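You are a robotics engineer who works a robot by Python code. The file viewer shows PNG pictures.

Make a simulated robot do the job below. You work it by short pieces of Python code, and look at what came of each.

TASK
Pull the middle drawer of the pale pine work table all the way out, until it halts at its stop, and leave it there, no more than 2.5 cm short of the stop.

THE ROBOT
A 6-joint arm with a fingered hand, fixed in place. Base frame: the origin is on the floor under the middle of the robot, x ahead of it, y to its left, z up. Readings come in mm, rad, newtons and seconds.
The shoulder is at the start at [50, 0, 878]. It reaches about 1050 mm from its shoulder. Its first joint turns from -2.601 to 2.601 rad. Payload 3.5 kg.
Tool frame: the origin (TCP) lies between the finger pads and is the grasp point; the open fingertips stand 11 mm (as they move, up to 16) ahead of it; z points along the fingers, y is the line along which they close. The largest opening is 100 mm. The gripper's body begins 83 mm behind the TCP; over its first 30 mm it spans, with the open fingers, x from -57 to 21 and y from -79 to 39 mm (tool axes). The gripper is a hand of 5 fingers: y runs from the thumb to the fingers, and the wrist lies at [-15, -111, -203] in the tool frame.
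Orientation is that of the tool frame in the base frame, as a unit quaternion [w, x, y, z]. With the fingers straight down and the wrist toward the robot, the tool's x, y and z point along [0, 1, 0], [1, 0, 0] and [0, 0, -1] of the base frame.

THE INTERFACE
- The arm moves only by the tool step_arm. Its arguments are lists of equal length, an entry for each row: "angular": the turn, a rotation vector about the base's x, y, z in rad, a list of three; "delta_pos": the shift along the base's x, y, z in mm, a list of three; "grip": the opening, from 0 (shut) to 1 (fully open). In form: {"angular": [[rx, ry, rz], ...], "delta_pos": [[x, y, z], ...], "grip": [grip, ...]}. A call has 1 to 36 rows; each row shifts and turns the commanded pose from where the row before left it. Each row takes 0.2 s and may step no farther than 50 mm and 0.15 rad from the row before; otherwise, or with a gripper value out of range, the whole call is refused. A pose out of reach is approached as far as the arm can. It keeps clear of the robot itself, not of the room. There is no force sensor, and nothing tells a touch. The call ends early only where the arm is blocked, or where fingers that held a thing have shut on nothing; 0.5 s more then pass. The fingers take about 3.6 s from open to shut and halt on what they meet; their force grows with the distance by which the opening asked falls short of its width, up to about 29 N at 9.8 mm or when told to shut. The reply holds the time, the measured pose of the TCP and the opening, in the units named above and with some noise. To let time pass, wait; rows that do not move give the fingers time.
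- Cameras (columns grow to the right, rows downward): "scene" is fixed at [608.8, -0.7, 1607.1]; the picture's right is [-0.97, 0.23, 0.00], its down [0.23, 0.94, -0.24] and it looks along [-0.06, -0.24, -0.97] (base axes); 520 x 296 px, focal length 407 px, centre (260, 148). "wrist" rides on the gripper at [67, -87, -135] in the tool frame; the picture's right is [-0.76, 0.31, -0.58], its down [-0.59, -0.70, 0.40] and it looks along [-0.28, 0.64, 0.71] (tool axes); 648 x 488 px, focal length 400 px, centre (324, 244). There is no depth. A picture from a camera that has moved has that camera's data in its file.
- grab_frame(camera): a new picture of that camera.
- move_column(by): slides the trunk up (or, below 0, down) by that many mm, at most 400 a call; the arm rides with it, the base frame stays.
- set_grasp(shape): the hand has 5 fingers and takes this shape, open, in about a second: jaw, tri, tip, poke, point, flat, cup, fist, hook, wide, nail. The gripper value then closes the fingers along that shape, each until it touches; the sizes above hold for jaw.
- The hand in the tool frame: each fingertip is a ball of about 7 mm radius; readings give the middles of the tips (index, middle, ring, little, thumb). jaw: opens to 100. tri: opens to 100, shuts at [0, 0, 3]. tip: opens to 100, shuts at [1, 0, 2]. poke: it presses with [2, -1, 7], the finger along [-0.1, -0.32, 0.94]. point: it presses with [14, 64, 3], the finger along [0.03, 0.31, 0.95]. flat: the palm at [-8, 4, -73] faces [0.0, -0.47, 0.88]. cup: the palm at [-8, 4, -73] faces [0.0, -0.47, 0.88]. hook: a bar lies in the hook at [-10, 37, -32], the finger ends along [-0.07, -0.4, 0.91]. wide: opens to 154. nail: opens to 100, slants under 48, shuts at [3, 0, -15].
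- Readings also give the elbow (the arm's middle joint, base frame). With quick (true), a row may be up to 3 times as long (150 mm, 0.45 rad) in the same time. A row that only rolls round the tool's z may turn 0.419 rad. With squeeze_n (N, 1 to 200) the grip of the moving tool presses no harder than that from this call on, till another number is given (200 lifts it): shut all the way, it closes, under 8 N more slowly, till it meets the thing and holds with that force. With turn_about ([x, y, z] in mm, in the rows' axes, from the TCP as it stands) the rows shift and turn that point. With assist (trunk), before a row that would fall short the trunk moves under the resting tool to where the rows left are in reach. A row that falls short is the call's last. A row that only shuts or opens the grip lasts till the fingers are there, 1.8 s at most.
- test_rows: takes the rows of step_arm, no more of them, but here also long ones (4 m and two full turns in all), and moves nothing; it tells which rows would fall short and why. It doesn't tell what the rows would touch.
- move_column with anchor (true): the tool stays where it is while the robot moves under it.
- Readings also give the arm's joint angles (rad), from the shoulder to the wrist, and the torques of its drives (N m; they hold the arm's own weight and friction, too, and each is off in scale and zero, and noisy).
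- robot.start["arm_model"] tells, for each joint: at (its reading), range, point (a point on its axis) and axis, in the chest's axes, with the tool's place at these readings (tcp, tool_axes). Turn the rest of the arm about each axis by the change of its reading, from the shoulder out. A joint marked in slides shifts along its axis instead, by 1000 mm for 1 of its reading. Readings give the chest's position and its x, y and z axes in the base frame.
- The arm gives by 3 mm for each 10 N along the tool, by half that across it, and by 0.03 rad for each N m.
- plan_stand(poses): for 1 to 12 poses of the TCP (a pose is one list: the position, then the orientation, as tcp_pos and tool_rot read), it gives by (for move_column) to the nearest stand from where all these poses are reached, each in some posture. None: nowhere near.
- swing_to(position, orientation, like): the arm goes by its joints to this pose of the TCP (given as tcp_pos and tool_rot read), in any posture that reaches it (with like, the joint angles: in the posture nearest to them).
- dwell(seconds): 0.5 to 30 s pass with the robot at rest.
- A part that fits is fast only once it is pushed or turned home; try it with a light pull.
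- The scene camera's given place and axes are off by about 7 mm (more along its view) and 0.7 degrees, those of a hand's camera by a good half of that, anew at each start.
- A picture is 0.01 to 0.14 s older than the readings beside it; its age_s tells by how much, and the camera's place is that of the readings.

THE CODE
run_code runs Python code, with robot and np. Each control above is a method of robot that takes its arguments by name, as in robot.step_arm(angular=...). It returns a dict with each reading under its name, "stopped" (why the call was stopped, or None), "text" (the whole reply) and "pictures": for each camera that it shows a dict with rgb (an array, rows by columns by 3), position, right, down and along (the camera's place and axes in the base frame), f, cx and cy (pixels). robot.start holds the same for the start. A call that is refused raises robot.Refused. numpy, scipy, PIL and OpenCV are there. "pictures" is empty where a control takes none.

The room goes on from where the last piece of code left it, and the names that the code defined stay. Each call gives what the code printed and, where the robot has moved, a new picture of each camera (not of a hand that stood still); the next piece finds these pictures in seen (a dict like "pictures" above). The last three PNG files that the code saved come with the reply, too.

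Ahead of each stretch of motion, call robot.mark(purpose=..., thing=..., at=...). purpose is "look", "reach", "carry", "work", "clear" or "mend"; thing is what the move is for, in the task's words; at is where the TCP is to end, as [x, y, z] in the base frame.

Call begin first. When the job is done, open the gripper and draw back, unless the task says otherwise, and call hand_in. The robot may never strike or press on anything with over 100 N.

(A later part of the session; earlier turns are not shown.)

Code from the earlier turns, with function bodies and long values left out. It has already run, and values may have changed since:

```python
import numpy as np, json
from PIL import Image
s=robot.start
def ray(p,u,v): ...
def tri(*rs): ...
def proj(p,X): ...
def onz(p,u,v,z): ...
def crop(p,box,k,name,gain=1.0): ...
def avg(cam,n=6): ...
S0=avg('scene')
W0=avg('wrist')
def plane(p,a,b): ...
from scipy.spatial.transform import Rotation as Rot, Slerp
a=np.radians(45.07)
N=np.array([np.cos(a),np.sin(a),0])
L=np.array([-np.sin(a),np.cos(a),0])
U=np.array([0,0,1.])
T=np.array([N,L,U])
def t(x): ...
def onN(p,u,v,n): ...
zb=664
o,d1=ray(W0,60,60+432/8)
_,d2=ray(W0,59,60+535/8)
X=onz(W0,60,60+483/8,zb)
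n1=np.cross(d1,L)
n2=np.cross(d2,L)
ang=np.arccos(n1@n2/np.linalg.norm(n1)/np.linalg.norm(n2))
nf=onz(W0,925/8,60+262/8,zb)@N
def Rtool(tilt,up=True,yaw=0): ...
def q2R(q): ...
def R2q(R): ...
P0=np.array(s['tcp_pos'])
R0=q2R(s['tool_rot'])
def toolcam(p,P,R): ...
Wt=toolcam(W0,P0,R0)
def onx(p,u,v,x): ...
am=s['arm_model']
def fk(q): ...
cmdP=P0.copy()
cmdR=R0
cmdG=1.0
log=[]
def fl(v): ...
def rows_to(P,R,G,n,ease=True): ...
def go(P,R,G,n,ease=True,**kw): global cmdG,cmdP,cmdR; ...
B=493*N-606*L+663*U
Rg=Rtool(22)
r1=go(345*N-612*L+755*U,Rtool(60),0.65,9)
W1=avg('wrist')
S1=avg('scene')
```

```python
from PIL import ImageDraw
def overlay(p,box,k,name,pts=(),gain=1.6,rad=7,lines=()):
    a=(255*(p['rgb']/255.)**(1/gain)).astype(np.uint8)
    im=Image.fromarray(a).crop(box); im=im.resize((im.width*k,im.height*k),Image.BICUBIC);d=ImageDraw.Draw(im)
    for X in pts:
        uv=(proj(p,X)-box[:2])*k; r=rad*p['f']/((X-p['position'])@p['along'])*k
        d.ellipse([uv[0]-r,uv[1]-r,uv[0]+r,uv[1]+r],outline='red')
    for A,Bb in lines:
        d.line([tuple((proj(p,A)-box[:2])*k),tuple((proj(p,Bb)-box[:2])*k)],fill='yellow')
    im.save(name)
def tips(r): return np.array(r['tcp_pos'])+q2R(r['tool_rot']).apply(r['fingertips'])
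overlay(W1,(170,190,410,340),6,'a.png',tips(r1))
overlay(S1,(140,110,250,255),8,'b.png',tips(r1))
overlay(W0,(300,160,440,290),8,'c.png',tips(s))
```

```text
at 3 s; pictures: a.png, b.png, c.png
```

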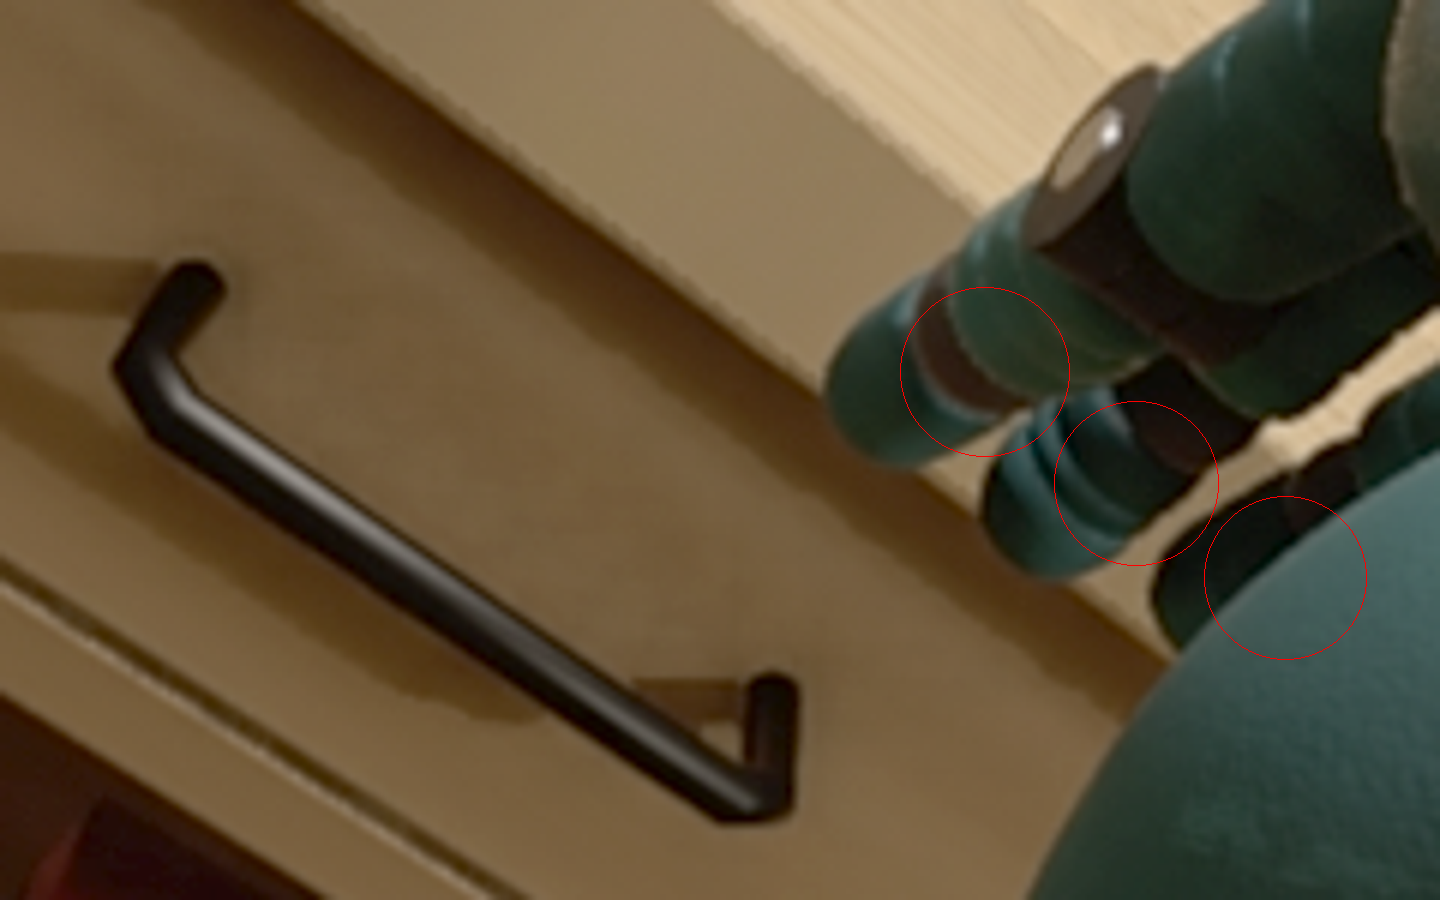

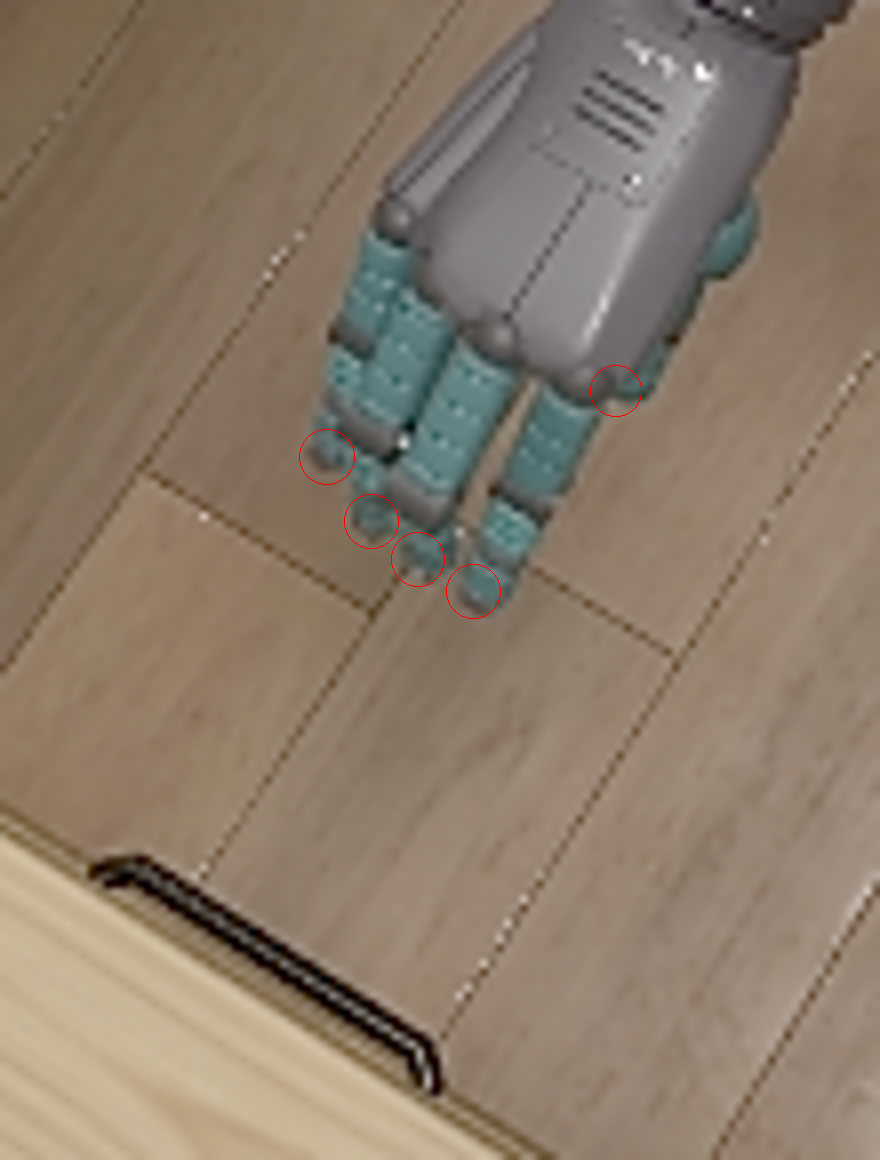

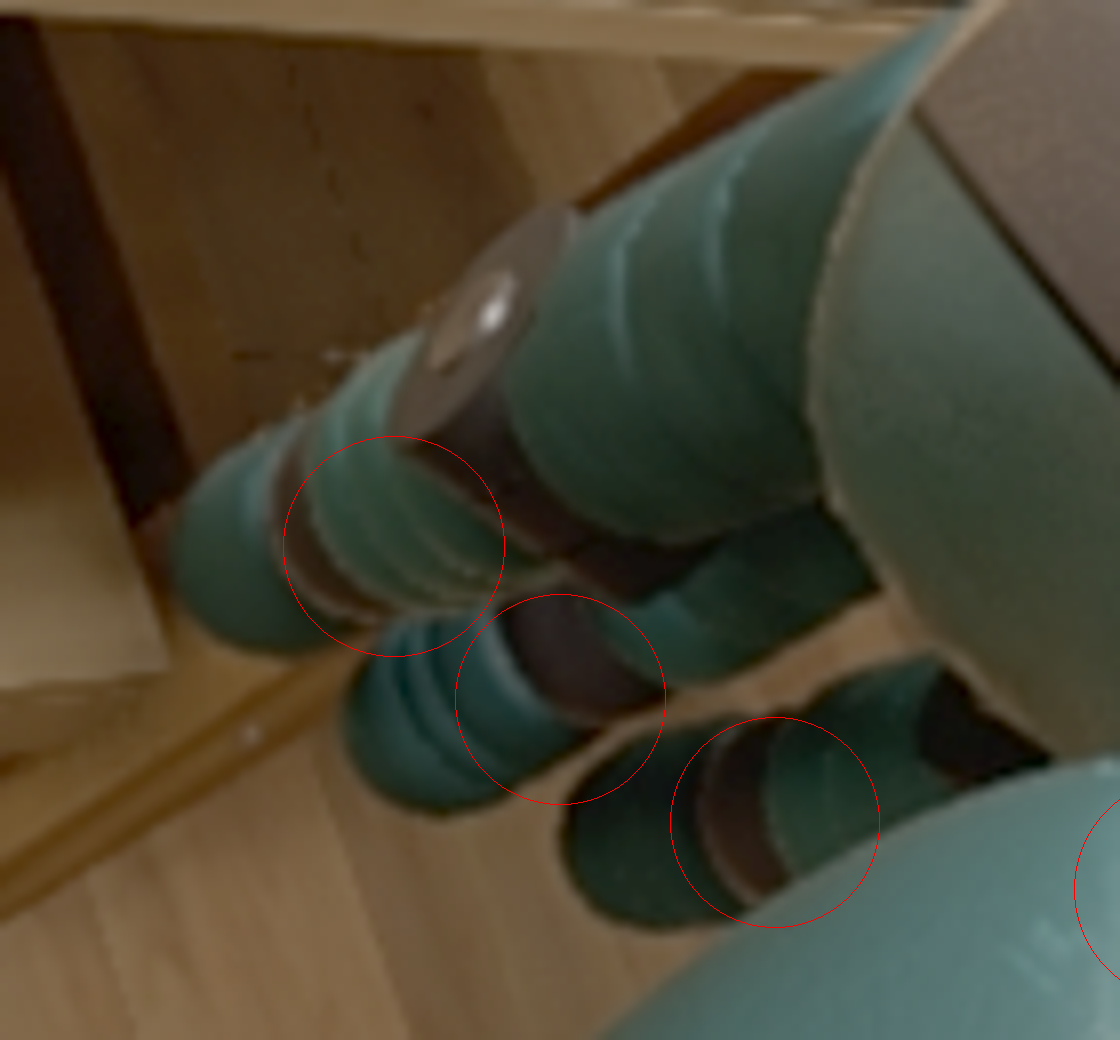

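```python
from scipy.optimize import least_squares
def corr(p,x):
    A=np.array([p['right'],p['down'],p['along']]).T
    q=dict(p);q['position']=np.array(p['position'])+A@x[:3]
    A2=A@Rot.from_rotvec(x[3:6]).as_matrix();q['right'],q['down'],q['along']=A2.T
    return q
names=['yaw','bn','bl','bz','hw','pw','fn','pitch','tn','tz','tz2']
x0=np.r_[np.zeros(12),0,493,-618,663,47,54,527,415,500,753,719]
def c6(u,v): return (170+u/6,190+v/6)
pobs=[ # cam, kind, point, uv, sigma
(W0,'w','barR',(920/8,60+530/8),1.5),(W0,'w','postR',(925/8,60+268/8),1.5),
(W0,'w','2barL',(330+320/6,100+325/6),1.5),(W0,'w','2postL',(330+238/6,100+195/6),1.2),(W0,'w','2postR',(330+533/6,100+240/6),1.2),
(W1,'w','barL',c6(175,415),1.5),(W1,'w','barR',c6(730,795),1.5),(W1,'w','postL',c6(196,287),1),(W1,'w','postR',c6(772,695),1),(W1,'w','2postL',(1003/2,899/2),1.5),
(S0,'s','barR',(135+315/14,200+265/14),.7),(S0,'s','barL',(135+800/14,200+570/14),.7),(S0,'s','2barR',(160/12,110+195/12),.7),(S0,'s','2barL',(518/12,110+418/12),.7)]
lobs=[(W0,'w','bar',(0,60+440/8),.7),(W0,'w','bar',(100,60+520/8),.7),(W1,'w','bar',c6(450,605),.7),
(W0,'w','top',(40/3,0),1),(W0,'w','top',(1652/3,406/3),1),(W0,'w','low',(0,45),1),(W0,'w','low',(1590/3,442/3),1),
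(W1,'w','top',(105/2,0),1),(W1,'w','top',c6(975,220),1),(W1,'w','low',(0,47/2),1),(W1,'w','low',c6(1170,660),1),
(S0,'s','top',(0,110+175/12),.7),(S0,'s','top',(135+1050/14,260),.7)]
t0,t1=tips(s),tips(r1)
kobs=[(W0,'w',t0[0],(300+278/8,160+545/8),1.5),(W0,'w',t0[1],(300+447/8,160+712/8),1.5),(W0,'w',t0[2],(300+662/8,160+828/8),1.5),
(W1,'w',t1[0],c6(905,385),1.5),(W1,'w',t1[1],c6(1060,500),1.5),
(S1,'s',t1[0],(140+482/8,110+588/8),1),(S1,'s',t1[3],(140+330/8,110+450/8),1),(S1,'s',t1[1],(140+423/8,110+550/8),1)]
free=[((348/12,110+928/12),(1095/3,99/3)),((113/12,110+822/12),(1206/3,52/3)),((312/12,110+755/12),(1186/3,98/3))]
def res(x):
    g=dict(zip(names,x[12:]));Rz=Rot.from_rotvec(U*g['yaw']);n,l=Rz.apply(N),Rz.apply(L)
    def P(nn,ll,z): return 493*N-618*L+(nn-493)*n+(ll+618)*l+z*U
    C=lambda p,k:corr(p,x[:6] if k=='w' else x[6:12])
    out=[x[:3]/4,x[3:6]/.007,x[6:9]/[7,7,10],x[9:12]/.012]
    for p,k,nm,uv,sg in pobs:
        c=g['bl']-(g['pitch'] if nm[0]=='2' else 0);sgn=1 if nm[-1]=='L' else -1
        X=P(g['bn'],c+sgn*g['hw'],g['bz']) if 'bar' in nm else P(g['fn'],c+sgn*g['pw'],g['bz'])
        out.append((proj(C(p,k),X)-uv)/sg)
    for p,k,nm,uv,sg in lobs:
        X={'bar':P(g['bn'],-618,g['bz']),'top':P(g['tn'],-618,g['tz']),'low':P(g['tn'],-618,g['tz2'])}[nm]
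        c=C(p,k);a_,b_=proj(c,X),proj(c,X-50*l);d=(b_-a_)/np.linalg.norm(b_-a_);e=np.array(uv)-a_
        out.append([(d[0]*e[1]-d[1]*e[0])/sg])
    for p,k,X,uv,sg in kobs: out.append((proj(C(p,k),X)-uv)/sg)
    for a_,b_ in free:
        (o1,d1),(o2,d2)=ray(C(S0,'s'),*a_),ray(C(W0,'w'),*b_);nn=np.cross(d1,d2);out.append([(o1-o2)@nn/np.linalg.norm(nn)/2])
    return np.concatenate(out)
def fit():
    global sol,xw,xs
    sol=least_squares(res,x0,x_scale='jac');sd=np.sqrt(np.diag(np.linalg.inv(sol.jac.T@sol.jac)))
    xw,xs=sol.x[:6],sol.x[6:12];print(xw.round(4),xs.round(4));print({k:(round(v,3),round(e,3)) for k,v,e in zip(names,map(float,sol.x[12:]),map(float,sd[12:]))});print(sol.fun.round(1))
fit()
for W,r,uv in ((W0,s,(300+475/8,160+325/8)),(W1,r1,c6(1090,150))):
    Wt=toolcam(corr(W,xw),np.array(r['tcp_pos']),q2R(r['tool_rot']));print([onx(Wt,*uv,x).round(1) for x in (16,19,22)])
X,e=tri(ray(corr(W1,xw),*c6(1090,150)),ray(corr(S1,xs),140+550/8,110+515/8));print(q2R(r1['tool_rot']).inv().apply(X-r1['tcp_pos']),e)
```

```text
[ 5.9630e+00 -2.5240e-01 -1.1066e+00  2.3000e-03  4.9000e-03 -2.8000e-03] [-1.72280e+00  1.27560e+00  1.13519e+01 -8.00000e-04 -2.30000e-03
 -3.50000e-03]
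{'yaw': (0.004, 0.005), 'bn': (493.285, 1.669), 'bl': (-621.363, 0.811), 'bz': (666.273, 1.396), 'hw': (47.096, 0.603), 'pw': (54.494, 0.64), 'fn': (526.473, 2.188), 'pitch': (420.219, 3.206), 'tn': (499.348, 1.451), 'tz': (755.739, 0.829), 'tz2': (722.194, 0.988)}
[ 1.5 -0.1 -0.3  0.3  0.7 -0.4 -0.2  0.2  1.1 -0.1 -0.2 -0.3 -0.6  0.2
  0.4  0.  -0.  -0.1  0.9 -0.2  0.1 -0.3  0.5  0.5 -0.5 -0.3 -0.4  0.3
 -0.3 -0.1  0.1 -0.5 -0.5 -0.7 -0.4  0.  -0.6 -0.7  0.9  1.2  0.  -0.2
  0.2  0.5 -1.1 -0.1  0.5 -0.6  0.5 -0.1  0.1 -0.2 -0.1  0.5  1.1  0.6
 -0.1  0.4  0.5 -0.4 -0.6 -0.8 -0.9 -0.2 -0.3  0.3 -0.1  0.1  0.4  0.1
 -0.3  0.9]
[array([ 16. ,  41.3, -35.2]), array([ 19. ,  33.5, -41.6]), array([ 22. ,  25.8, -48. ])]
[array([ 16. ,  31.1, -36.7]), array([ 19. ,  23.8, -43.3]), array([ 22. ,  16.4, -49.8])]
[ 15.345285    35.36881772 -32.7372773 ] [1.1, 1.1]
at 3 s; pictures: none, as the robot has not moved
```

```python
B=493.3*N-611*L+666.3*U
Rg=Rtool(18)
G=B+Rg.apply([0,-1,8])
robot.mark(purpose='reach',thing='handle of the middle drawer',at=fl(G))
r2=go(G-Rg.apply([0,0,48]),Rg,0.30,9)
W2=avg('wrist');S2=avg('scene')
bar=[(493.3*N-574*L+666.3*U,493.3*N-668.5*L+666.3*U),(499.3*N-500*L+722.2*U,499.3*N-700*L+722.2*U)]
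overlay(corr(W2,xw),(80,140,480,440),4,'a.png',tips(r2),lines=bar)
overlay(corr(S2,xs),(135,140,245,260),10,'b.png',tips(r2),lines=bar)
```

```text
time: 5.2
tcp_pos: [755.9, -108.0, 679.4]
tool_rot: [0.225, 0.309, 0.747, 0.543]
width: 30.1
shape: jaw
fingertips: [[6.1, 18.6, 4.4], [-11.1, 21.2, 4.6], [-27.1, 21.9, 0.7], [-43.2, 25.8, -11.8], [-0.6, -20.5, 1.6]]
joint angles: [0.468, 1.199, 0.0, 0.188, 1.998, -1.414, -2.03]
joint torques: [0.75, 17.82, -0.17, -12.83, 1.05, -0.88, 0.05]
elbow: [525.8, -237.7, 672.4]
joints allow a turn about the tool's z of: [1.571, -1.222]
trunk travel left (down, up): [-373.0, 337.0]
chest position: [-0.5, 0.1, 878.6]
chest axes: [[1.0, 0.0, 0.0006], [0.0, 1.0, -0.0001], [-0.0006, 0.0001, 1.0]]
stopped None cmd [ 454.9 -611.   677.7] meas [ 457.4 -611.4  679.4] rot err [-0.0006 -0.0007 -0.0007]
at 5 s; pictures: scene, wrist, a.png, b.png
```

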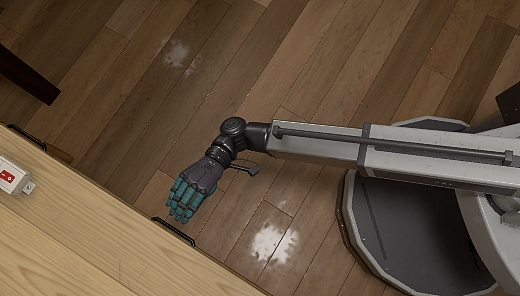

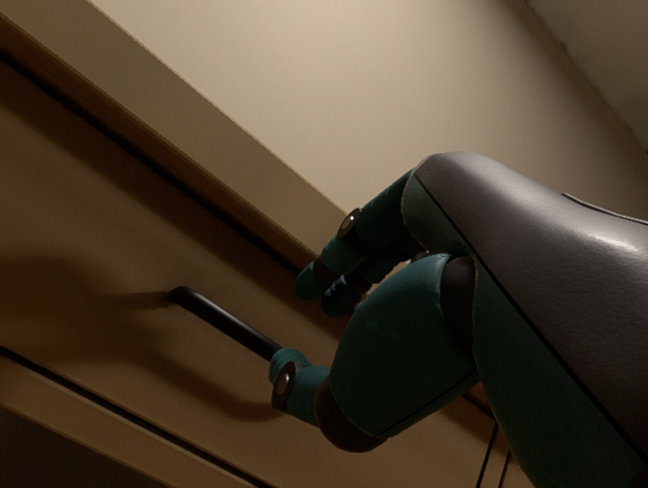

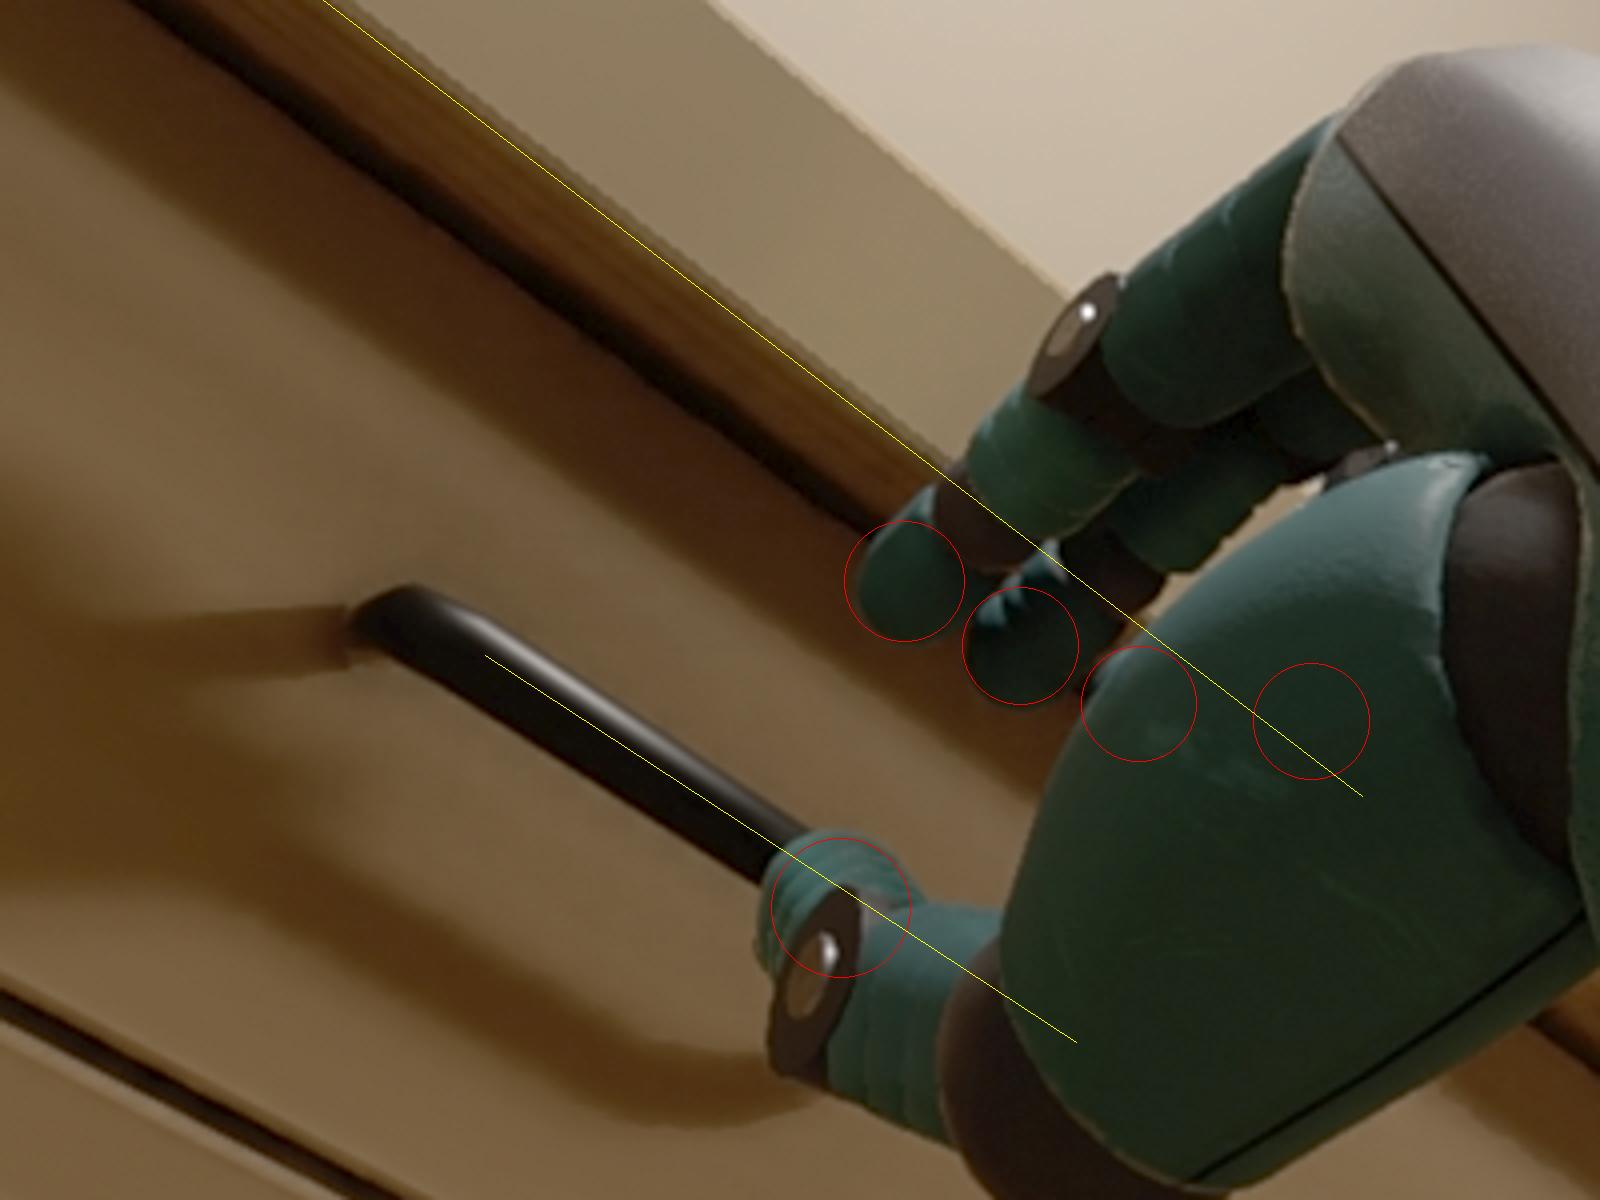

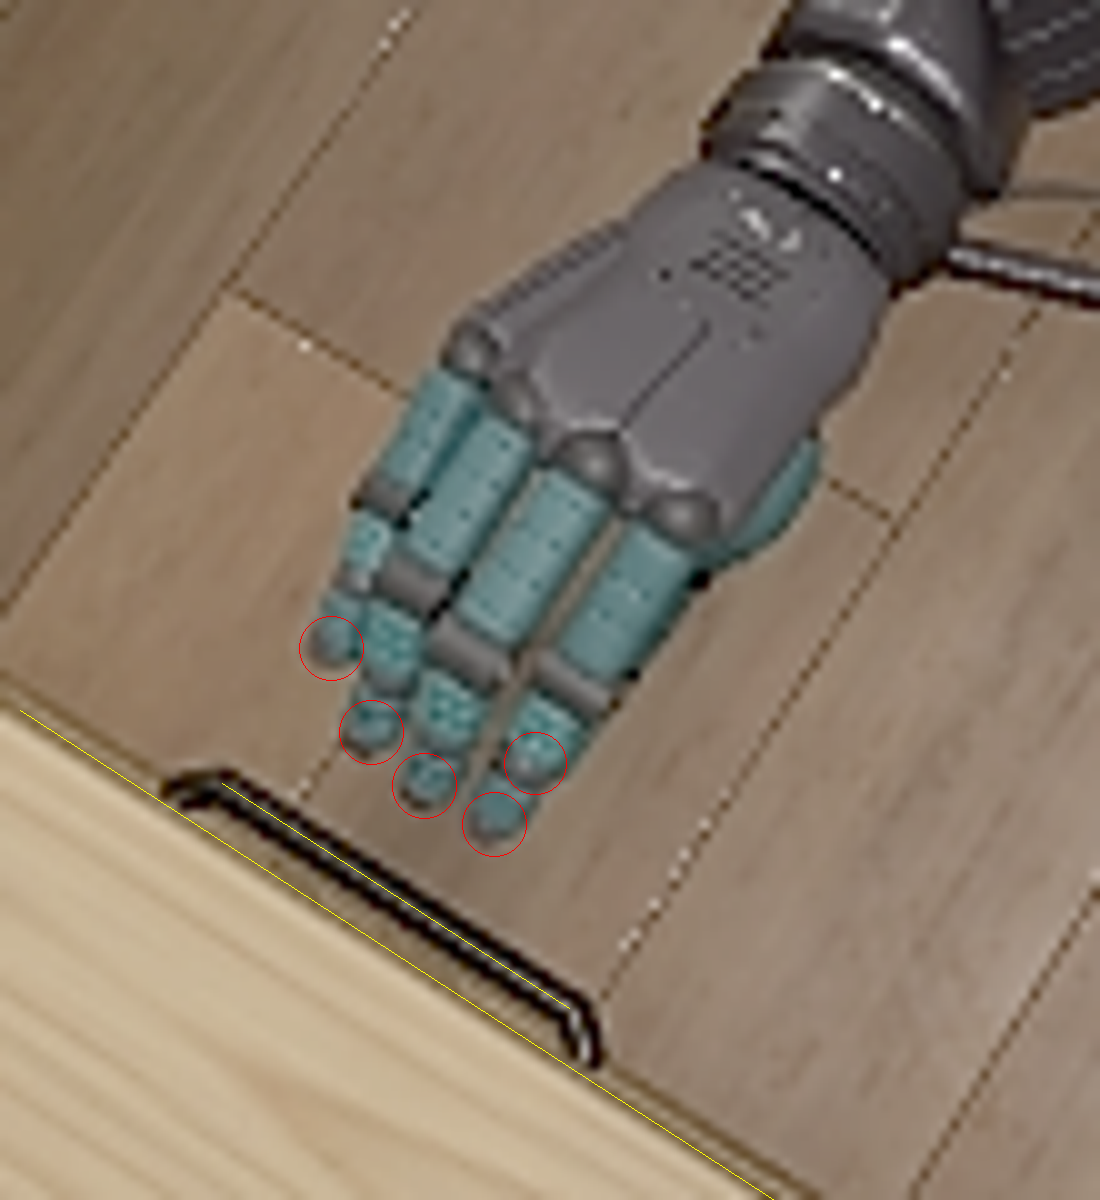

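```python
cmdP=(cmdP+np.array(r2['tcp_pos']))/2
G=B+Rg.apply([0,-1,8])
robot.mark(purpose='reach',thing='handle of the middle drawer',at=fl(G))
rw=rows_to(G,Rg,0.30,4)
rw['angular']+=[[0,0,0]];rw['delta_pos']+=[[0,0,0]];rw['grip']+=[0.0]
r3=robot.step_arm(**rw);cmdP=G.copy();cmdG=0.0;log.append(r3)
print(r3['text'],t(cmdP),t(r3['tcp_pos']))
W3=avg('wrist');S3=avg('scene')
overlay(corr(W3,xw),(80,140,480,440),4,'a.png',tips(r3),lines=bar,gain=2)
overlay(corr(S3,xs),(135,140,245,260),10,'b.png',tips(r3),lines=bar)
```

```text
time: 8.8
tcp_pos: [787.9, -75.5, 661.5]
tool_rot: [0.225, 0.308, 0.748, 0.543]
width: 0.8
shape: jaw
fingertips: [[6.2, 7.4, 2.1], [-11.6, 5.8, 3.2], [-26.5, 7.6, 0.7], [-43.2, 10.2, -11.2], [0.7, -5.2, 2.2]]
joint angles: [0.4, 1.187, 0.0, 0.208, 2.03, -1.363, -2.07]
joint torques: [1.99, 18.68, -0.21, -15.46, 1.16, -1.11, 0.17]
elbow: [552.5, -212.4, 659.3]
joints allow a turn about the tool's z of: [1.396, -1.222]
trunk travel left (down, up): [-373.0, 337.0]
chest position: [-0.2, 0.3, 878.5]
chest axes: [[1.0, 0.0002, 0.0003], [-0.0002, 1.0, -0.0003], [-0.0003, 0.0003, 1.0]] [ 500.6 -611.   662.9] [ 503.  -611.1  661.5]
at 9 s; pictures: scene, wrist, a.png, b.png
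```

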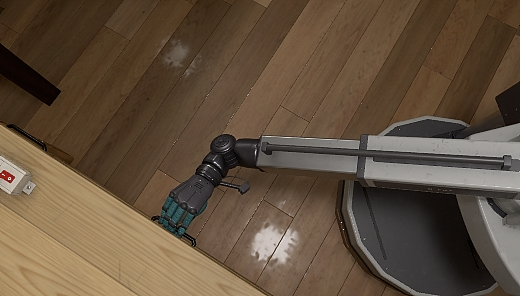

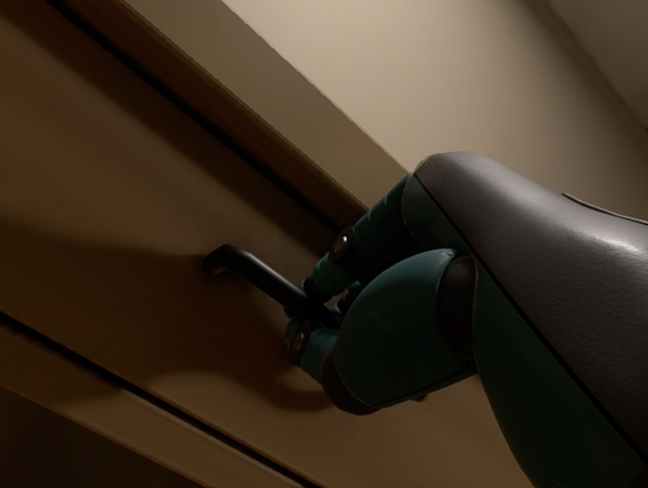

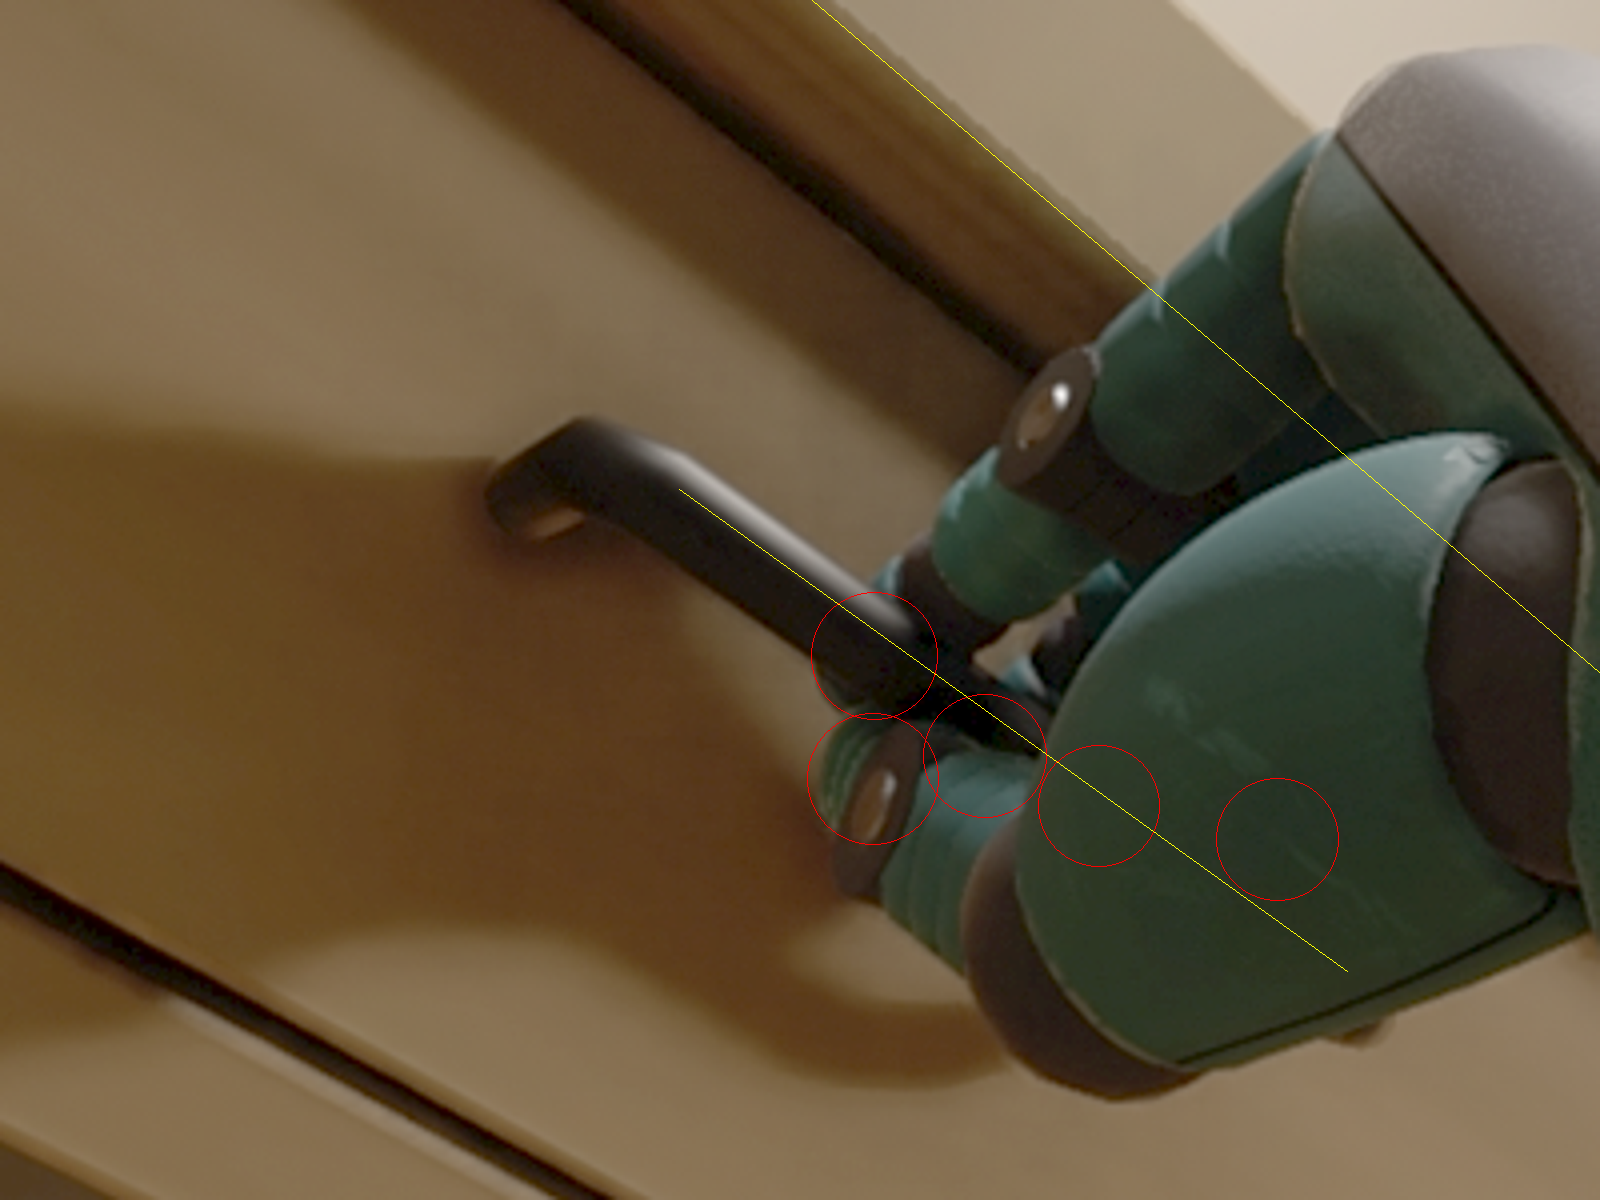

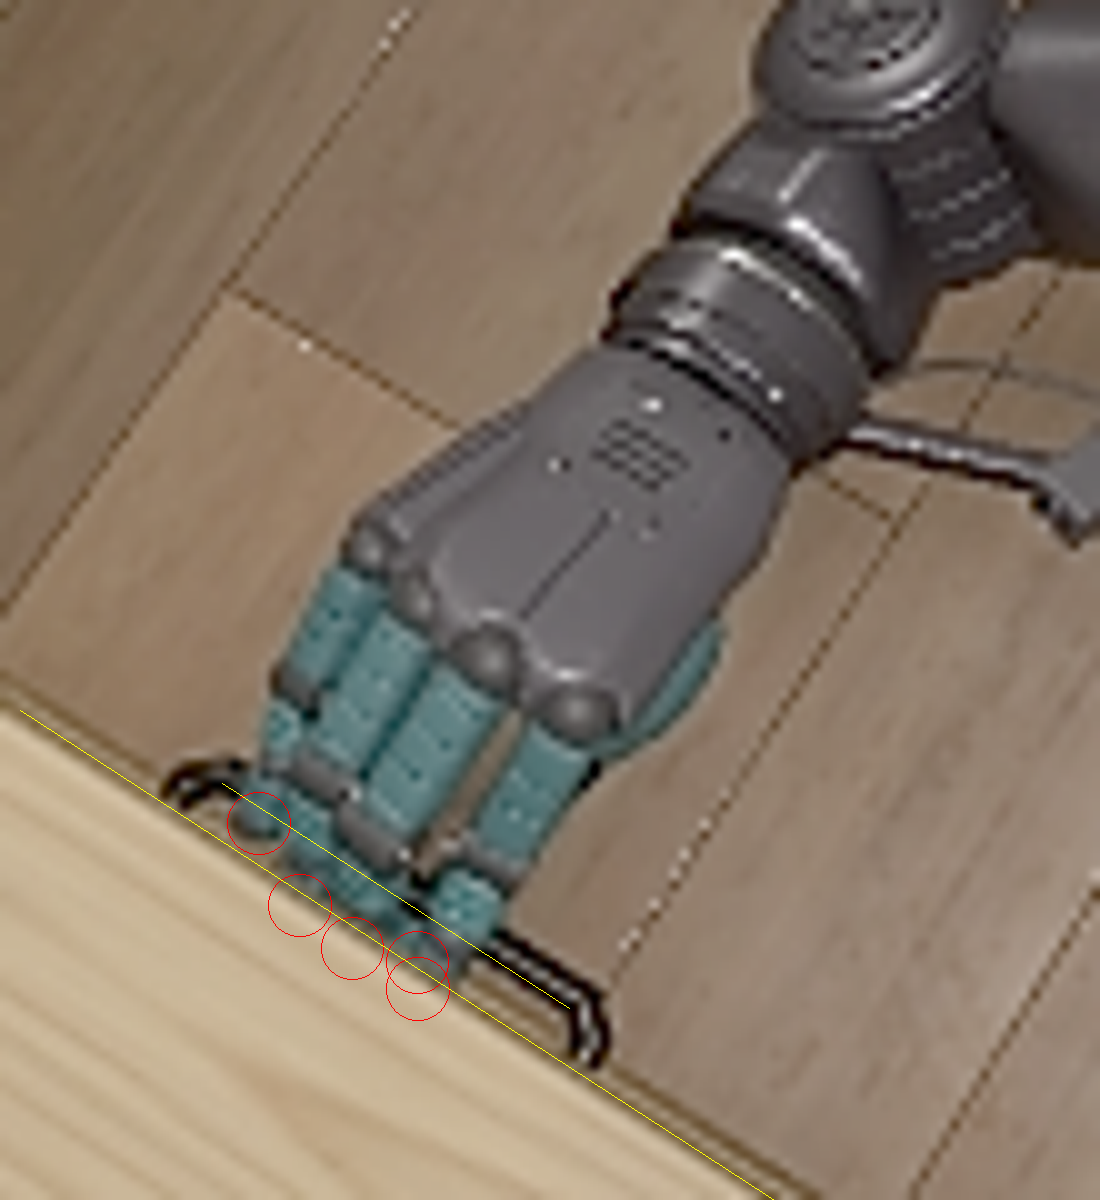

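```python
D=-Rot.from_rotvec(U*0.002).apply(N)
def pull(steps,**kw):
    global cmdP
    r=robot.step_arm(angular=[[0,0,0]]*len(steps),delta_pos=[fl(D*k) for k in steps],grip=[0.0]*len(steps),**kw)
    cmdP=cmdP+D*sum(steps);log.append(r)
    print(r['time'],'cmd',t(cmdP),'err',t(np.array(r['tcp_pos'])-cmdP),'w',r['width'],'tq',r['joint torques'],r['stopped'])
    return r
robot.mark(purpose='work',thing='middle drawer',at=fl(G+D*120))
r4=pull([4,8,12,16,16,16,16,14,12,6])
print(r4['fingertips'])
W4=avg('wrist');S4=avg('scene')
crop(W4,(0,0,648,488),2,'a.png',1.8)
crop(S4,(80,100,340,296),5,'b.png',1.4)
```

```text
11.3 cmd [ 380.6 -611.2  662.9] err [ 1.7 -0.4 -1.8] w 0.3 tq [3.31, 16.9, -0.53, -7.12, 1.26, 0.53, 0.04] None
[[5.7, 6.7, 2.3], [-11.2, 1.9, 1.7], [-27.9, 5.8, -0.9], [-42.5, 9.6, -11.8], [1.4, -1.7, 1.1]]
at 11 s; pictures: scene, wrist, a.png, b.png
```

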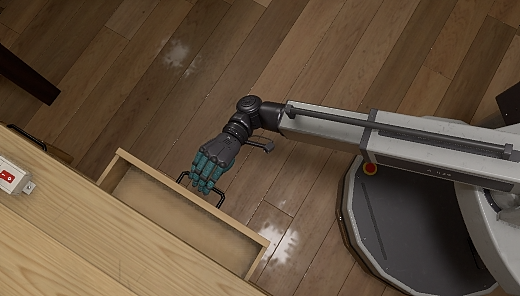

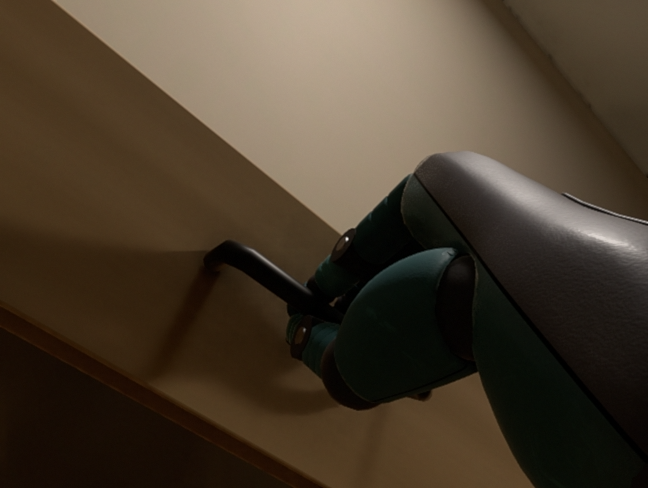

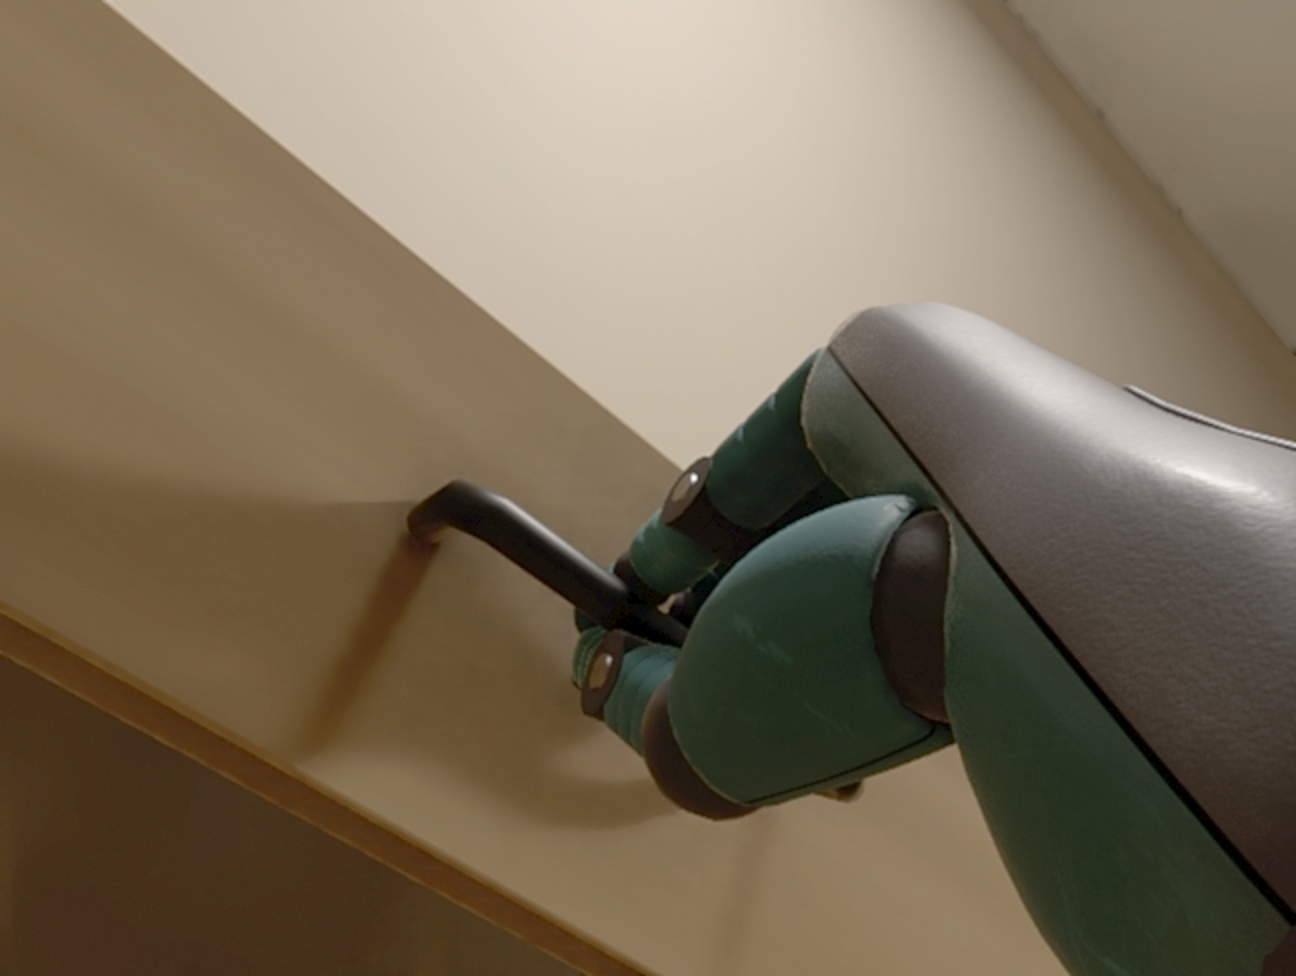

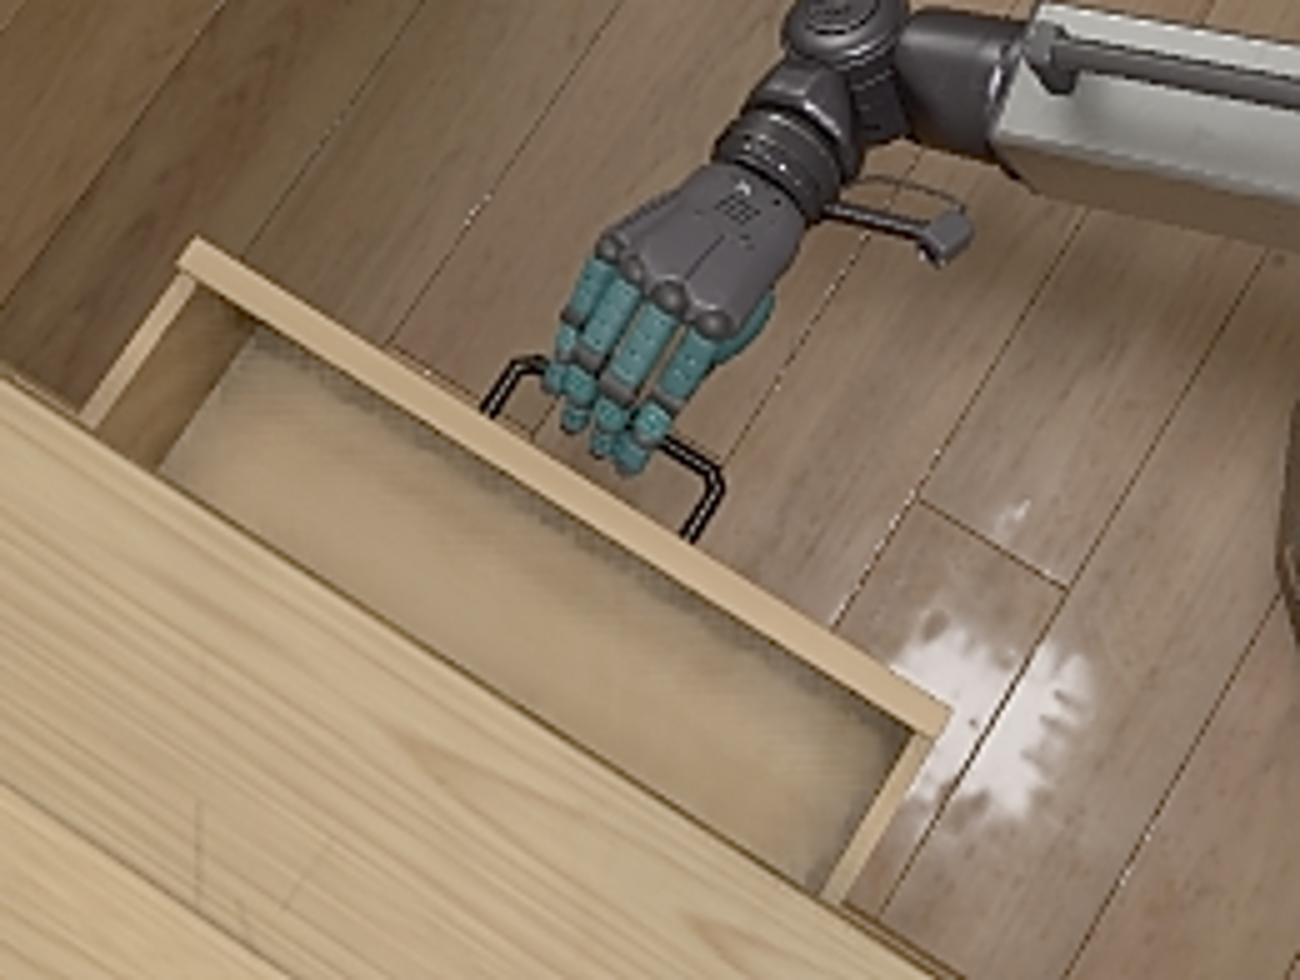

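```python
robot.mark(purpose='work',thing='middle drawer',at=fl(G+D*330))
while (cmdP-G)@D<320:
    r=pull([16])
    e=(np.array(r['tcp_pos'])-cmdP)@N
    if r['stopped'] or abs(r['joint torques'][0])>8 or e>5 or r['width']>4: break
print(r['text'],(cmdP-G)@D)
r5=r
W5=avg('wrist');S5=avg('scene')
crop(W5,(0,0,648,488),2,'a.png',1.8)
crop(S5,(80,20,380,296),4,'b.png',1.4)
```

```text
11.9 cmd [ 364.6 -611.3  662.9] err [ 1.3 -1.6 -2.6] w 0.3 tq [2.3, 17.47, -0.27, -12.65, 1.05, -0.59, 0.13] None
12.6 cmd [ 348.6 -611.3  662.9] err [-0.5 -1.  -2. ] w 0.3 tq [2.33, 17.8, -0.15, -12.3, 1.3, -0.52, 0.1] None
13.3 cmd [ 332.6 -611.3  662.9] err [-0.3 -0.  -1.2] w 0.3 tq [2.67, 19.21, -0.33, -11.15, 1.9, -0.32, 0.1] None
14.0 cmd [ 316.6 -611.4  662.9] err [-1.9 -0.5 -0.9] w 0.3 tq [2.41, 19.6, -0.21, -11.77, 1.83, -0.5, 0.11] None
14.7 cmd [ 300.6 -611.4  662.9] err [-2.4 -0.9 -1.3] w 0.3 tq [2.1, 18.96, -0.39, -13.16, 1.74, -0.75, 0.1] None
15.4 cmd [ 284.6 -611.4  662.9] err [-1.5 -0.3 -1.8] w 0.3 tq [1.89, 16.92, -0.4, -14.17, 1.05, -0.84, 0.1] None
16.1 cmd [ 268.6 -611.5  662.9] err [-1.8  0.7 -2.3] w 0.3 tq [2.01, 16.4, -0.17, -13.06, 1.15, -0.84, 0.15] None
16.8 cmd [ 252.6 -611.5  662.9] err [-1.3  0.5 -2.3] w 0.3 tq [2.11, 18.75, -0.62, -11.91, 1.78, -0.49, 0.06] None
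17.5 cmd [ 236.6 -611.5  662.9] err [ 0.7  0.8 -0.7] w 0.3 tq [2.86, 19.65, -0.16, -9.08, 2.02, -0.1, 0.05] None
18.2 cmd [ 220.6 -611.6  662.9] err [ 1.3 -0.3 -1.4] w 0.3 tq [2.71, 19.9, -0.14, -9.86, 2.0, 0.0, 0.04] None
18.8 cmd [ 204.6 -611.6  662.9] err [-0.  -0.6 -0.6] w 0.3 tq [2.64, 19.13, -0.05, -6.95, 1.73, 0.57, 0.01] None
19.5 cmd [ 188.6 -611.6  662.9] err [-0.4  0.  -2.2] w 0.3 tq [2.83, 19.77, -0.33, -8.75, 2.01, -0.03, 0.08] None
20.2 cmd [ 172.6 -611.7  662.9] err [ 0.2 -0.3 -1.5] w 0.3 tq [2.59, 19.72, -0.25, -8.58, 1.91, 0.0, 0.05] None
time: 20.2
tcp_pos: [555.3, -309.9, 661.4]
tool_rot: [0.225, 0.308, 0.749, 0.542]
width: 0.3
shape: jaw
fingertips: [[6.5, 5.6, 1.5], [-10.9, 1.3, 2.7], [-26.8, 4.3, 0.2], [-43.2, 8.0, -12.2], [0.1, -1.9, 3.0]]
joint angles: [0.934, 1.162, 0.0, 0.173, 1.822, -1.833, -1.923]
joint torques: [2.59, 19.72, -0.25, -8.58, 1.91, 0.0, 0.05]
elbow: [350.0, -407.4, 660.0]
joints allow a turn about the tool's z of: [0.0, -0.349]
trunk travel left (down, up): [-373.0, 337.0]
chest position: [-0.8, -0.1, 878.6]
chest axes: [[1.0, 0.0, 0.0009], [0.0, 1.0, 0.0], [-0.0009, 0.0, 1.0]] 328.0000000000004
at 20 s; pictures: scene, wrist, a.png, b.png
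```

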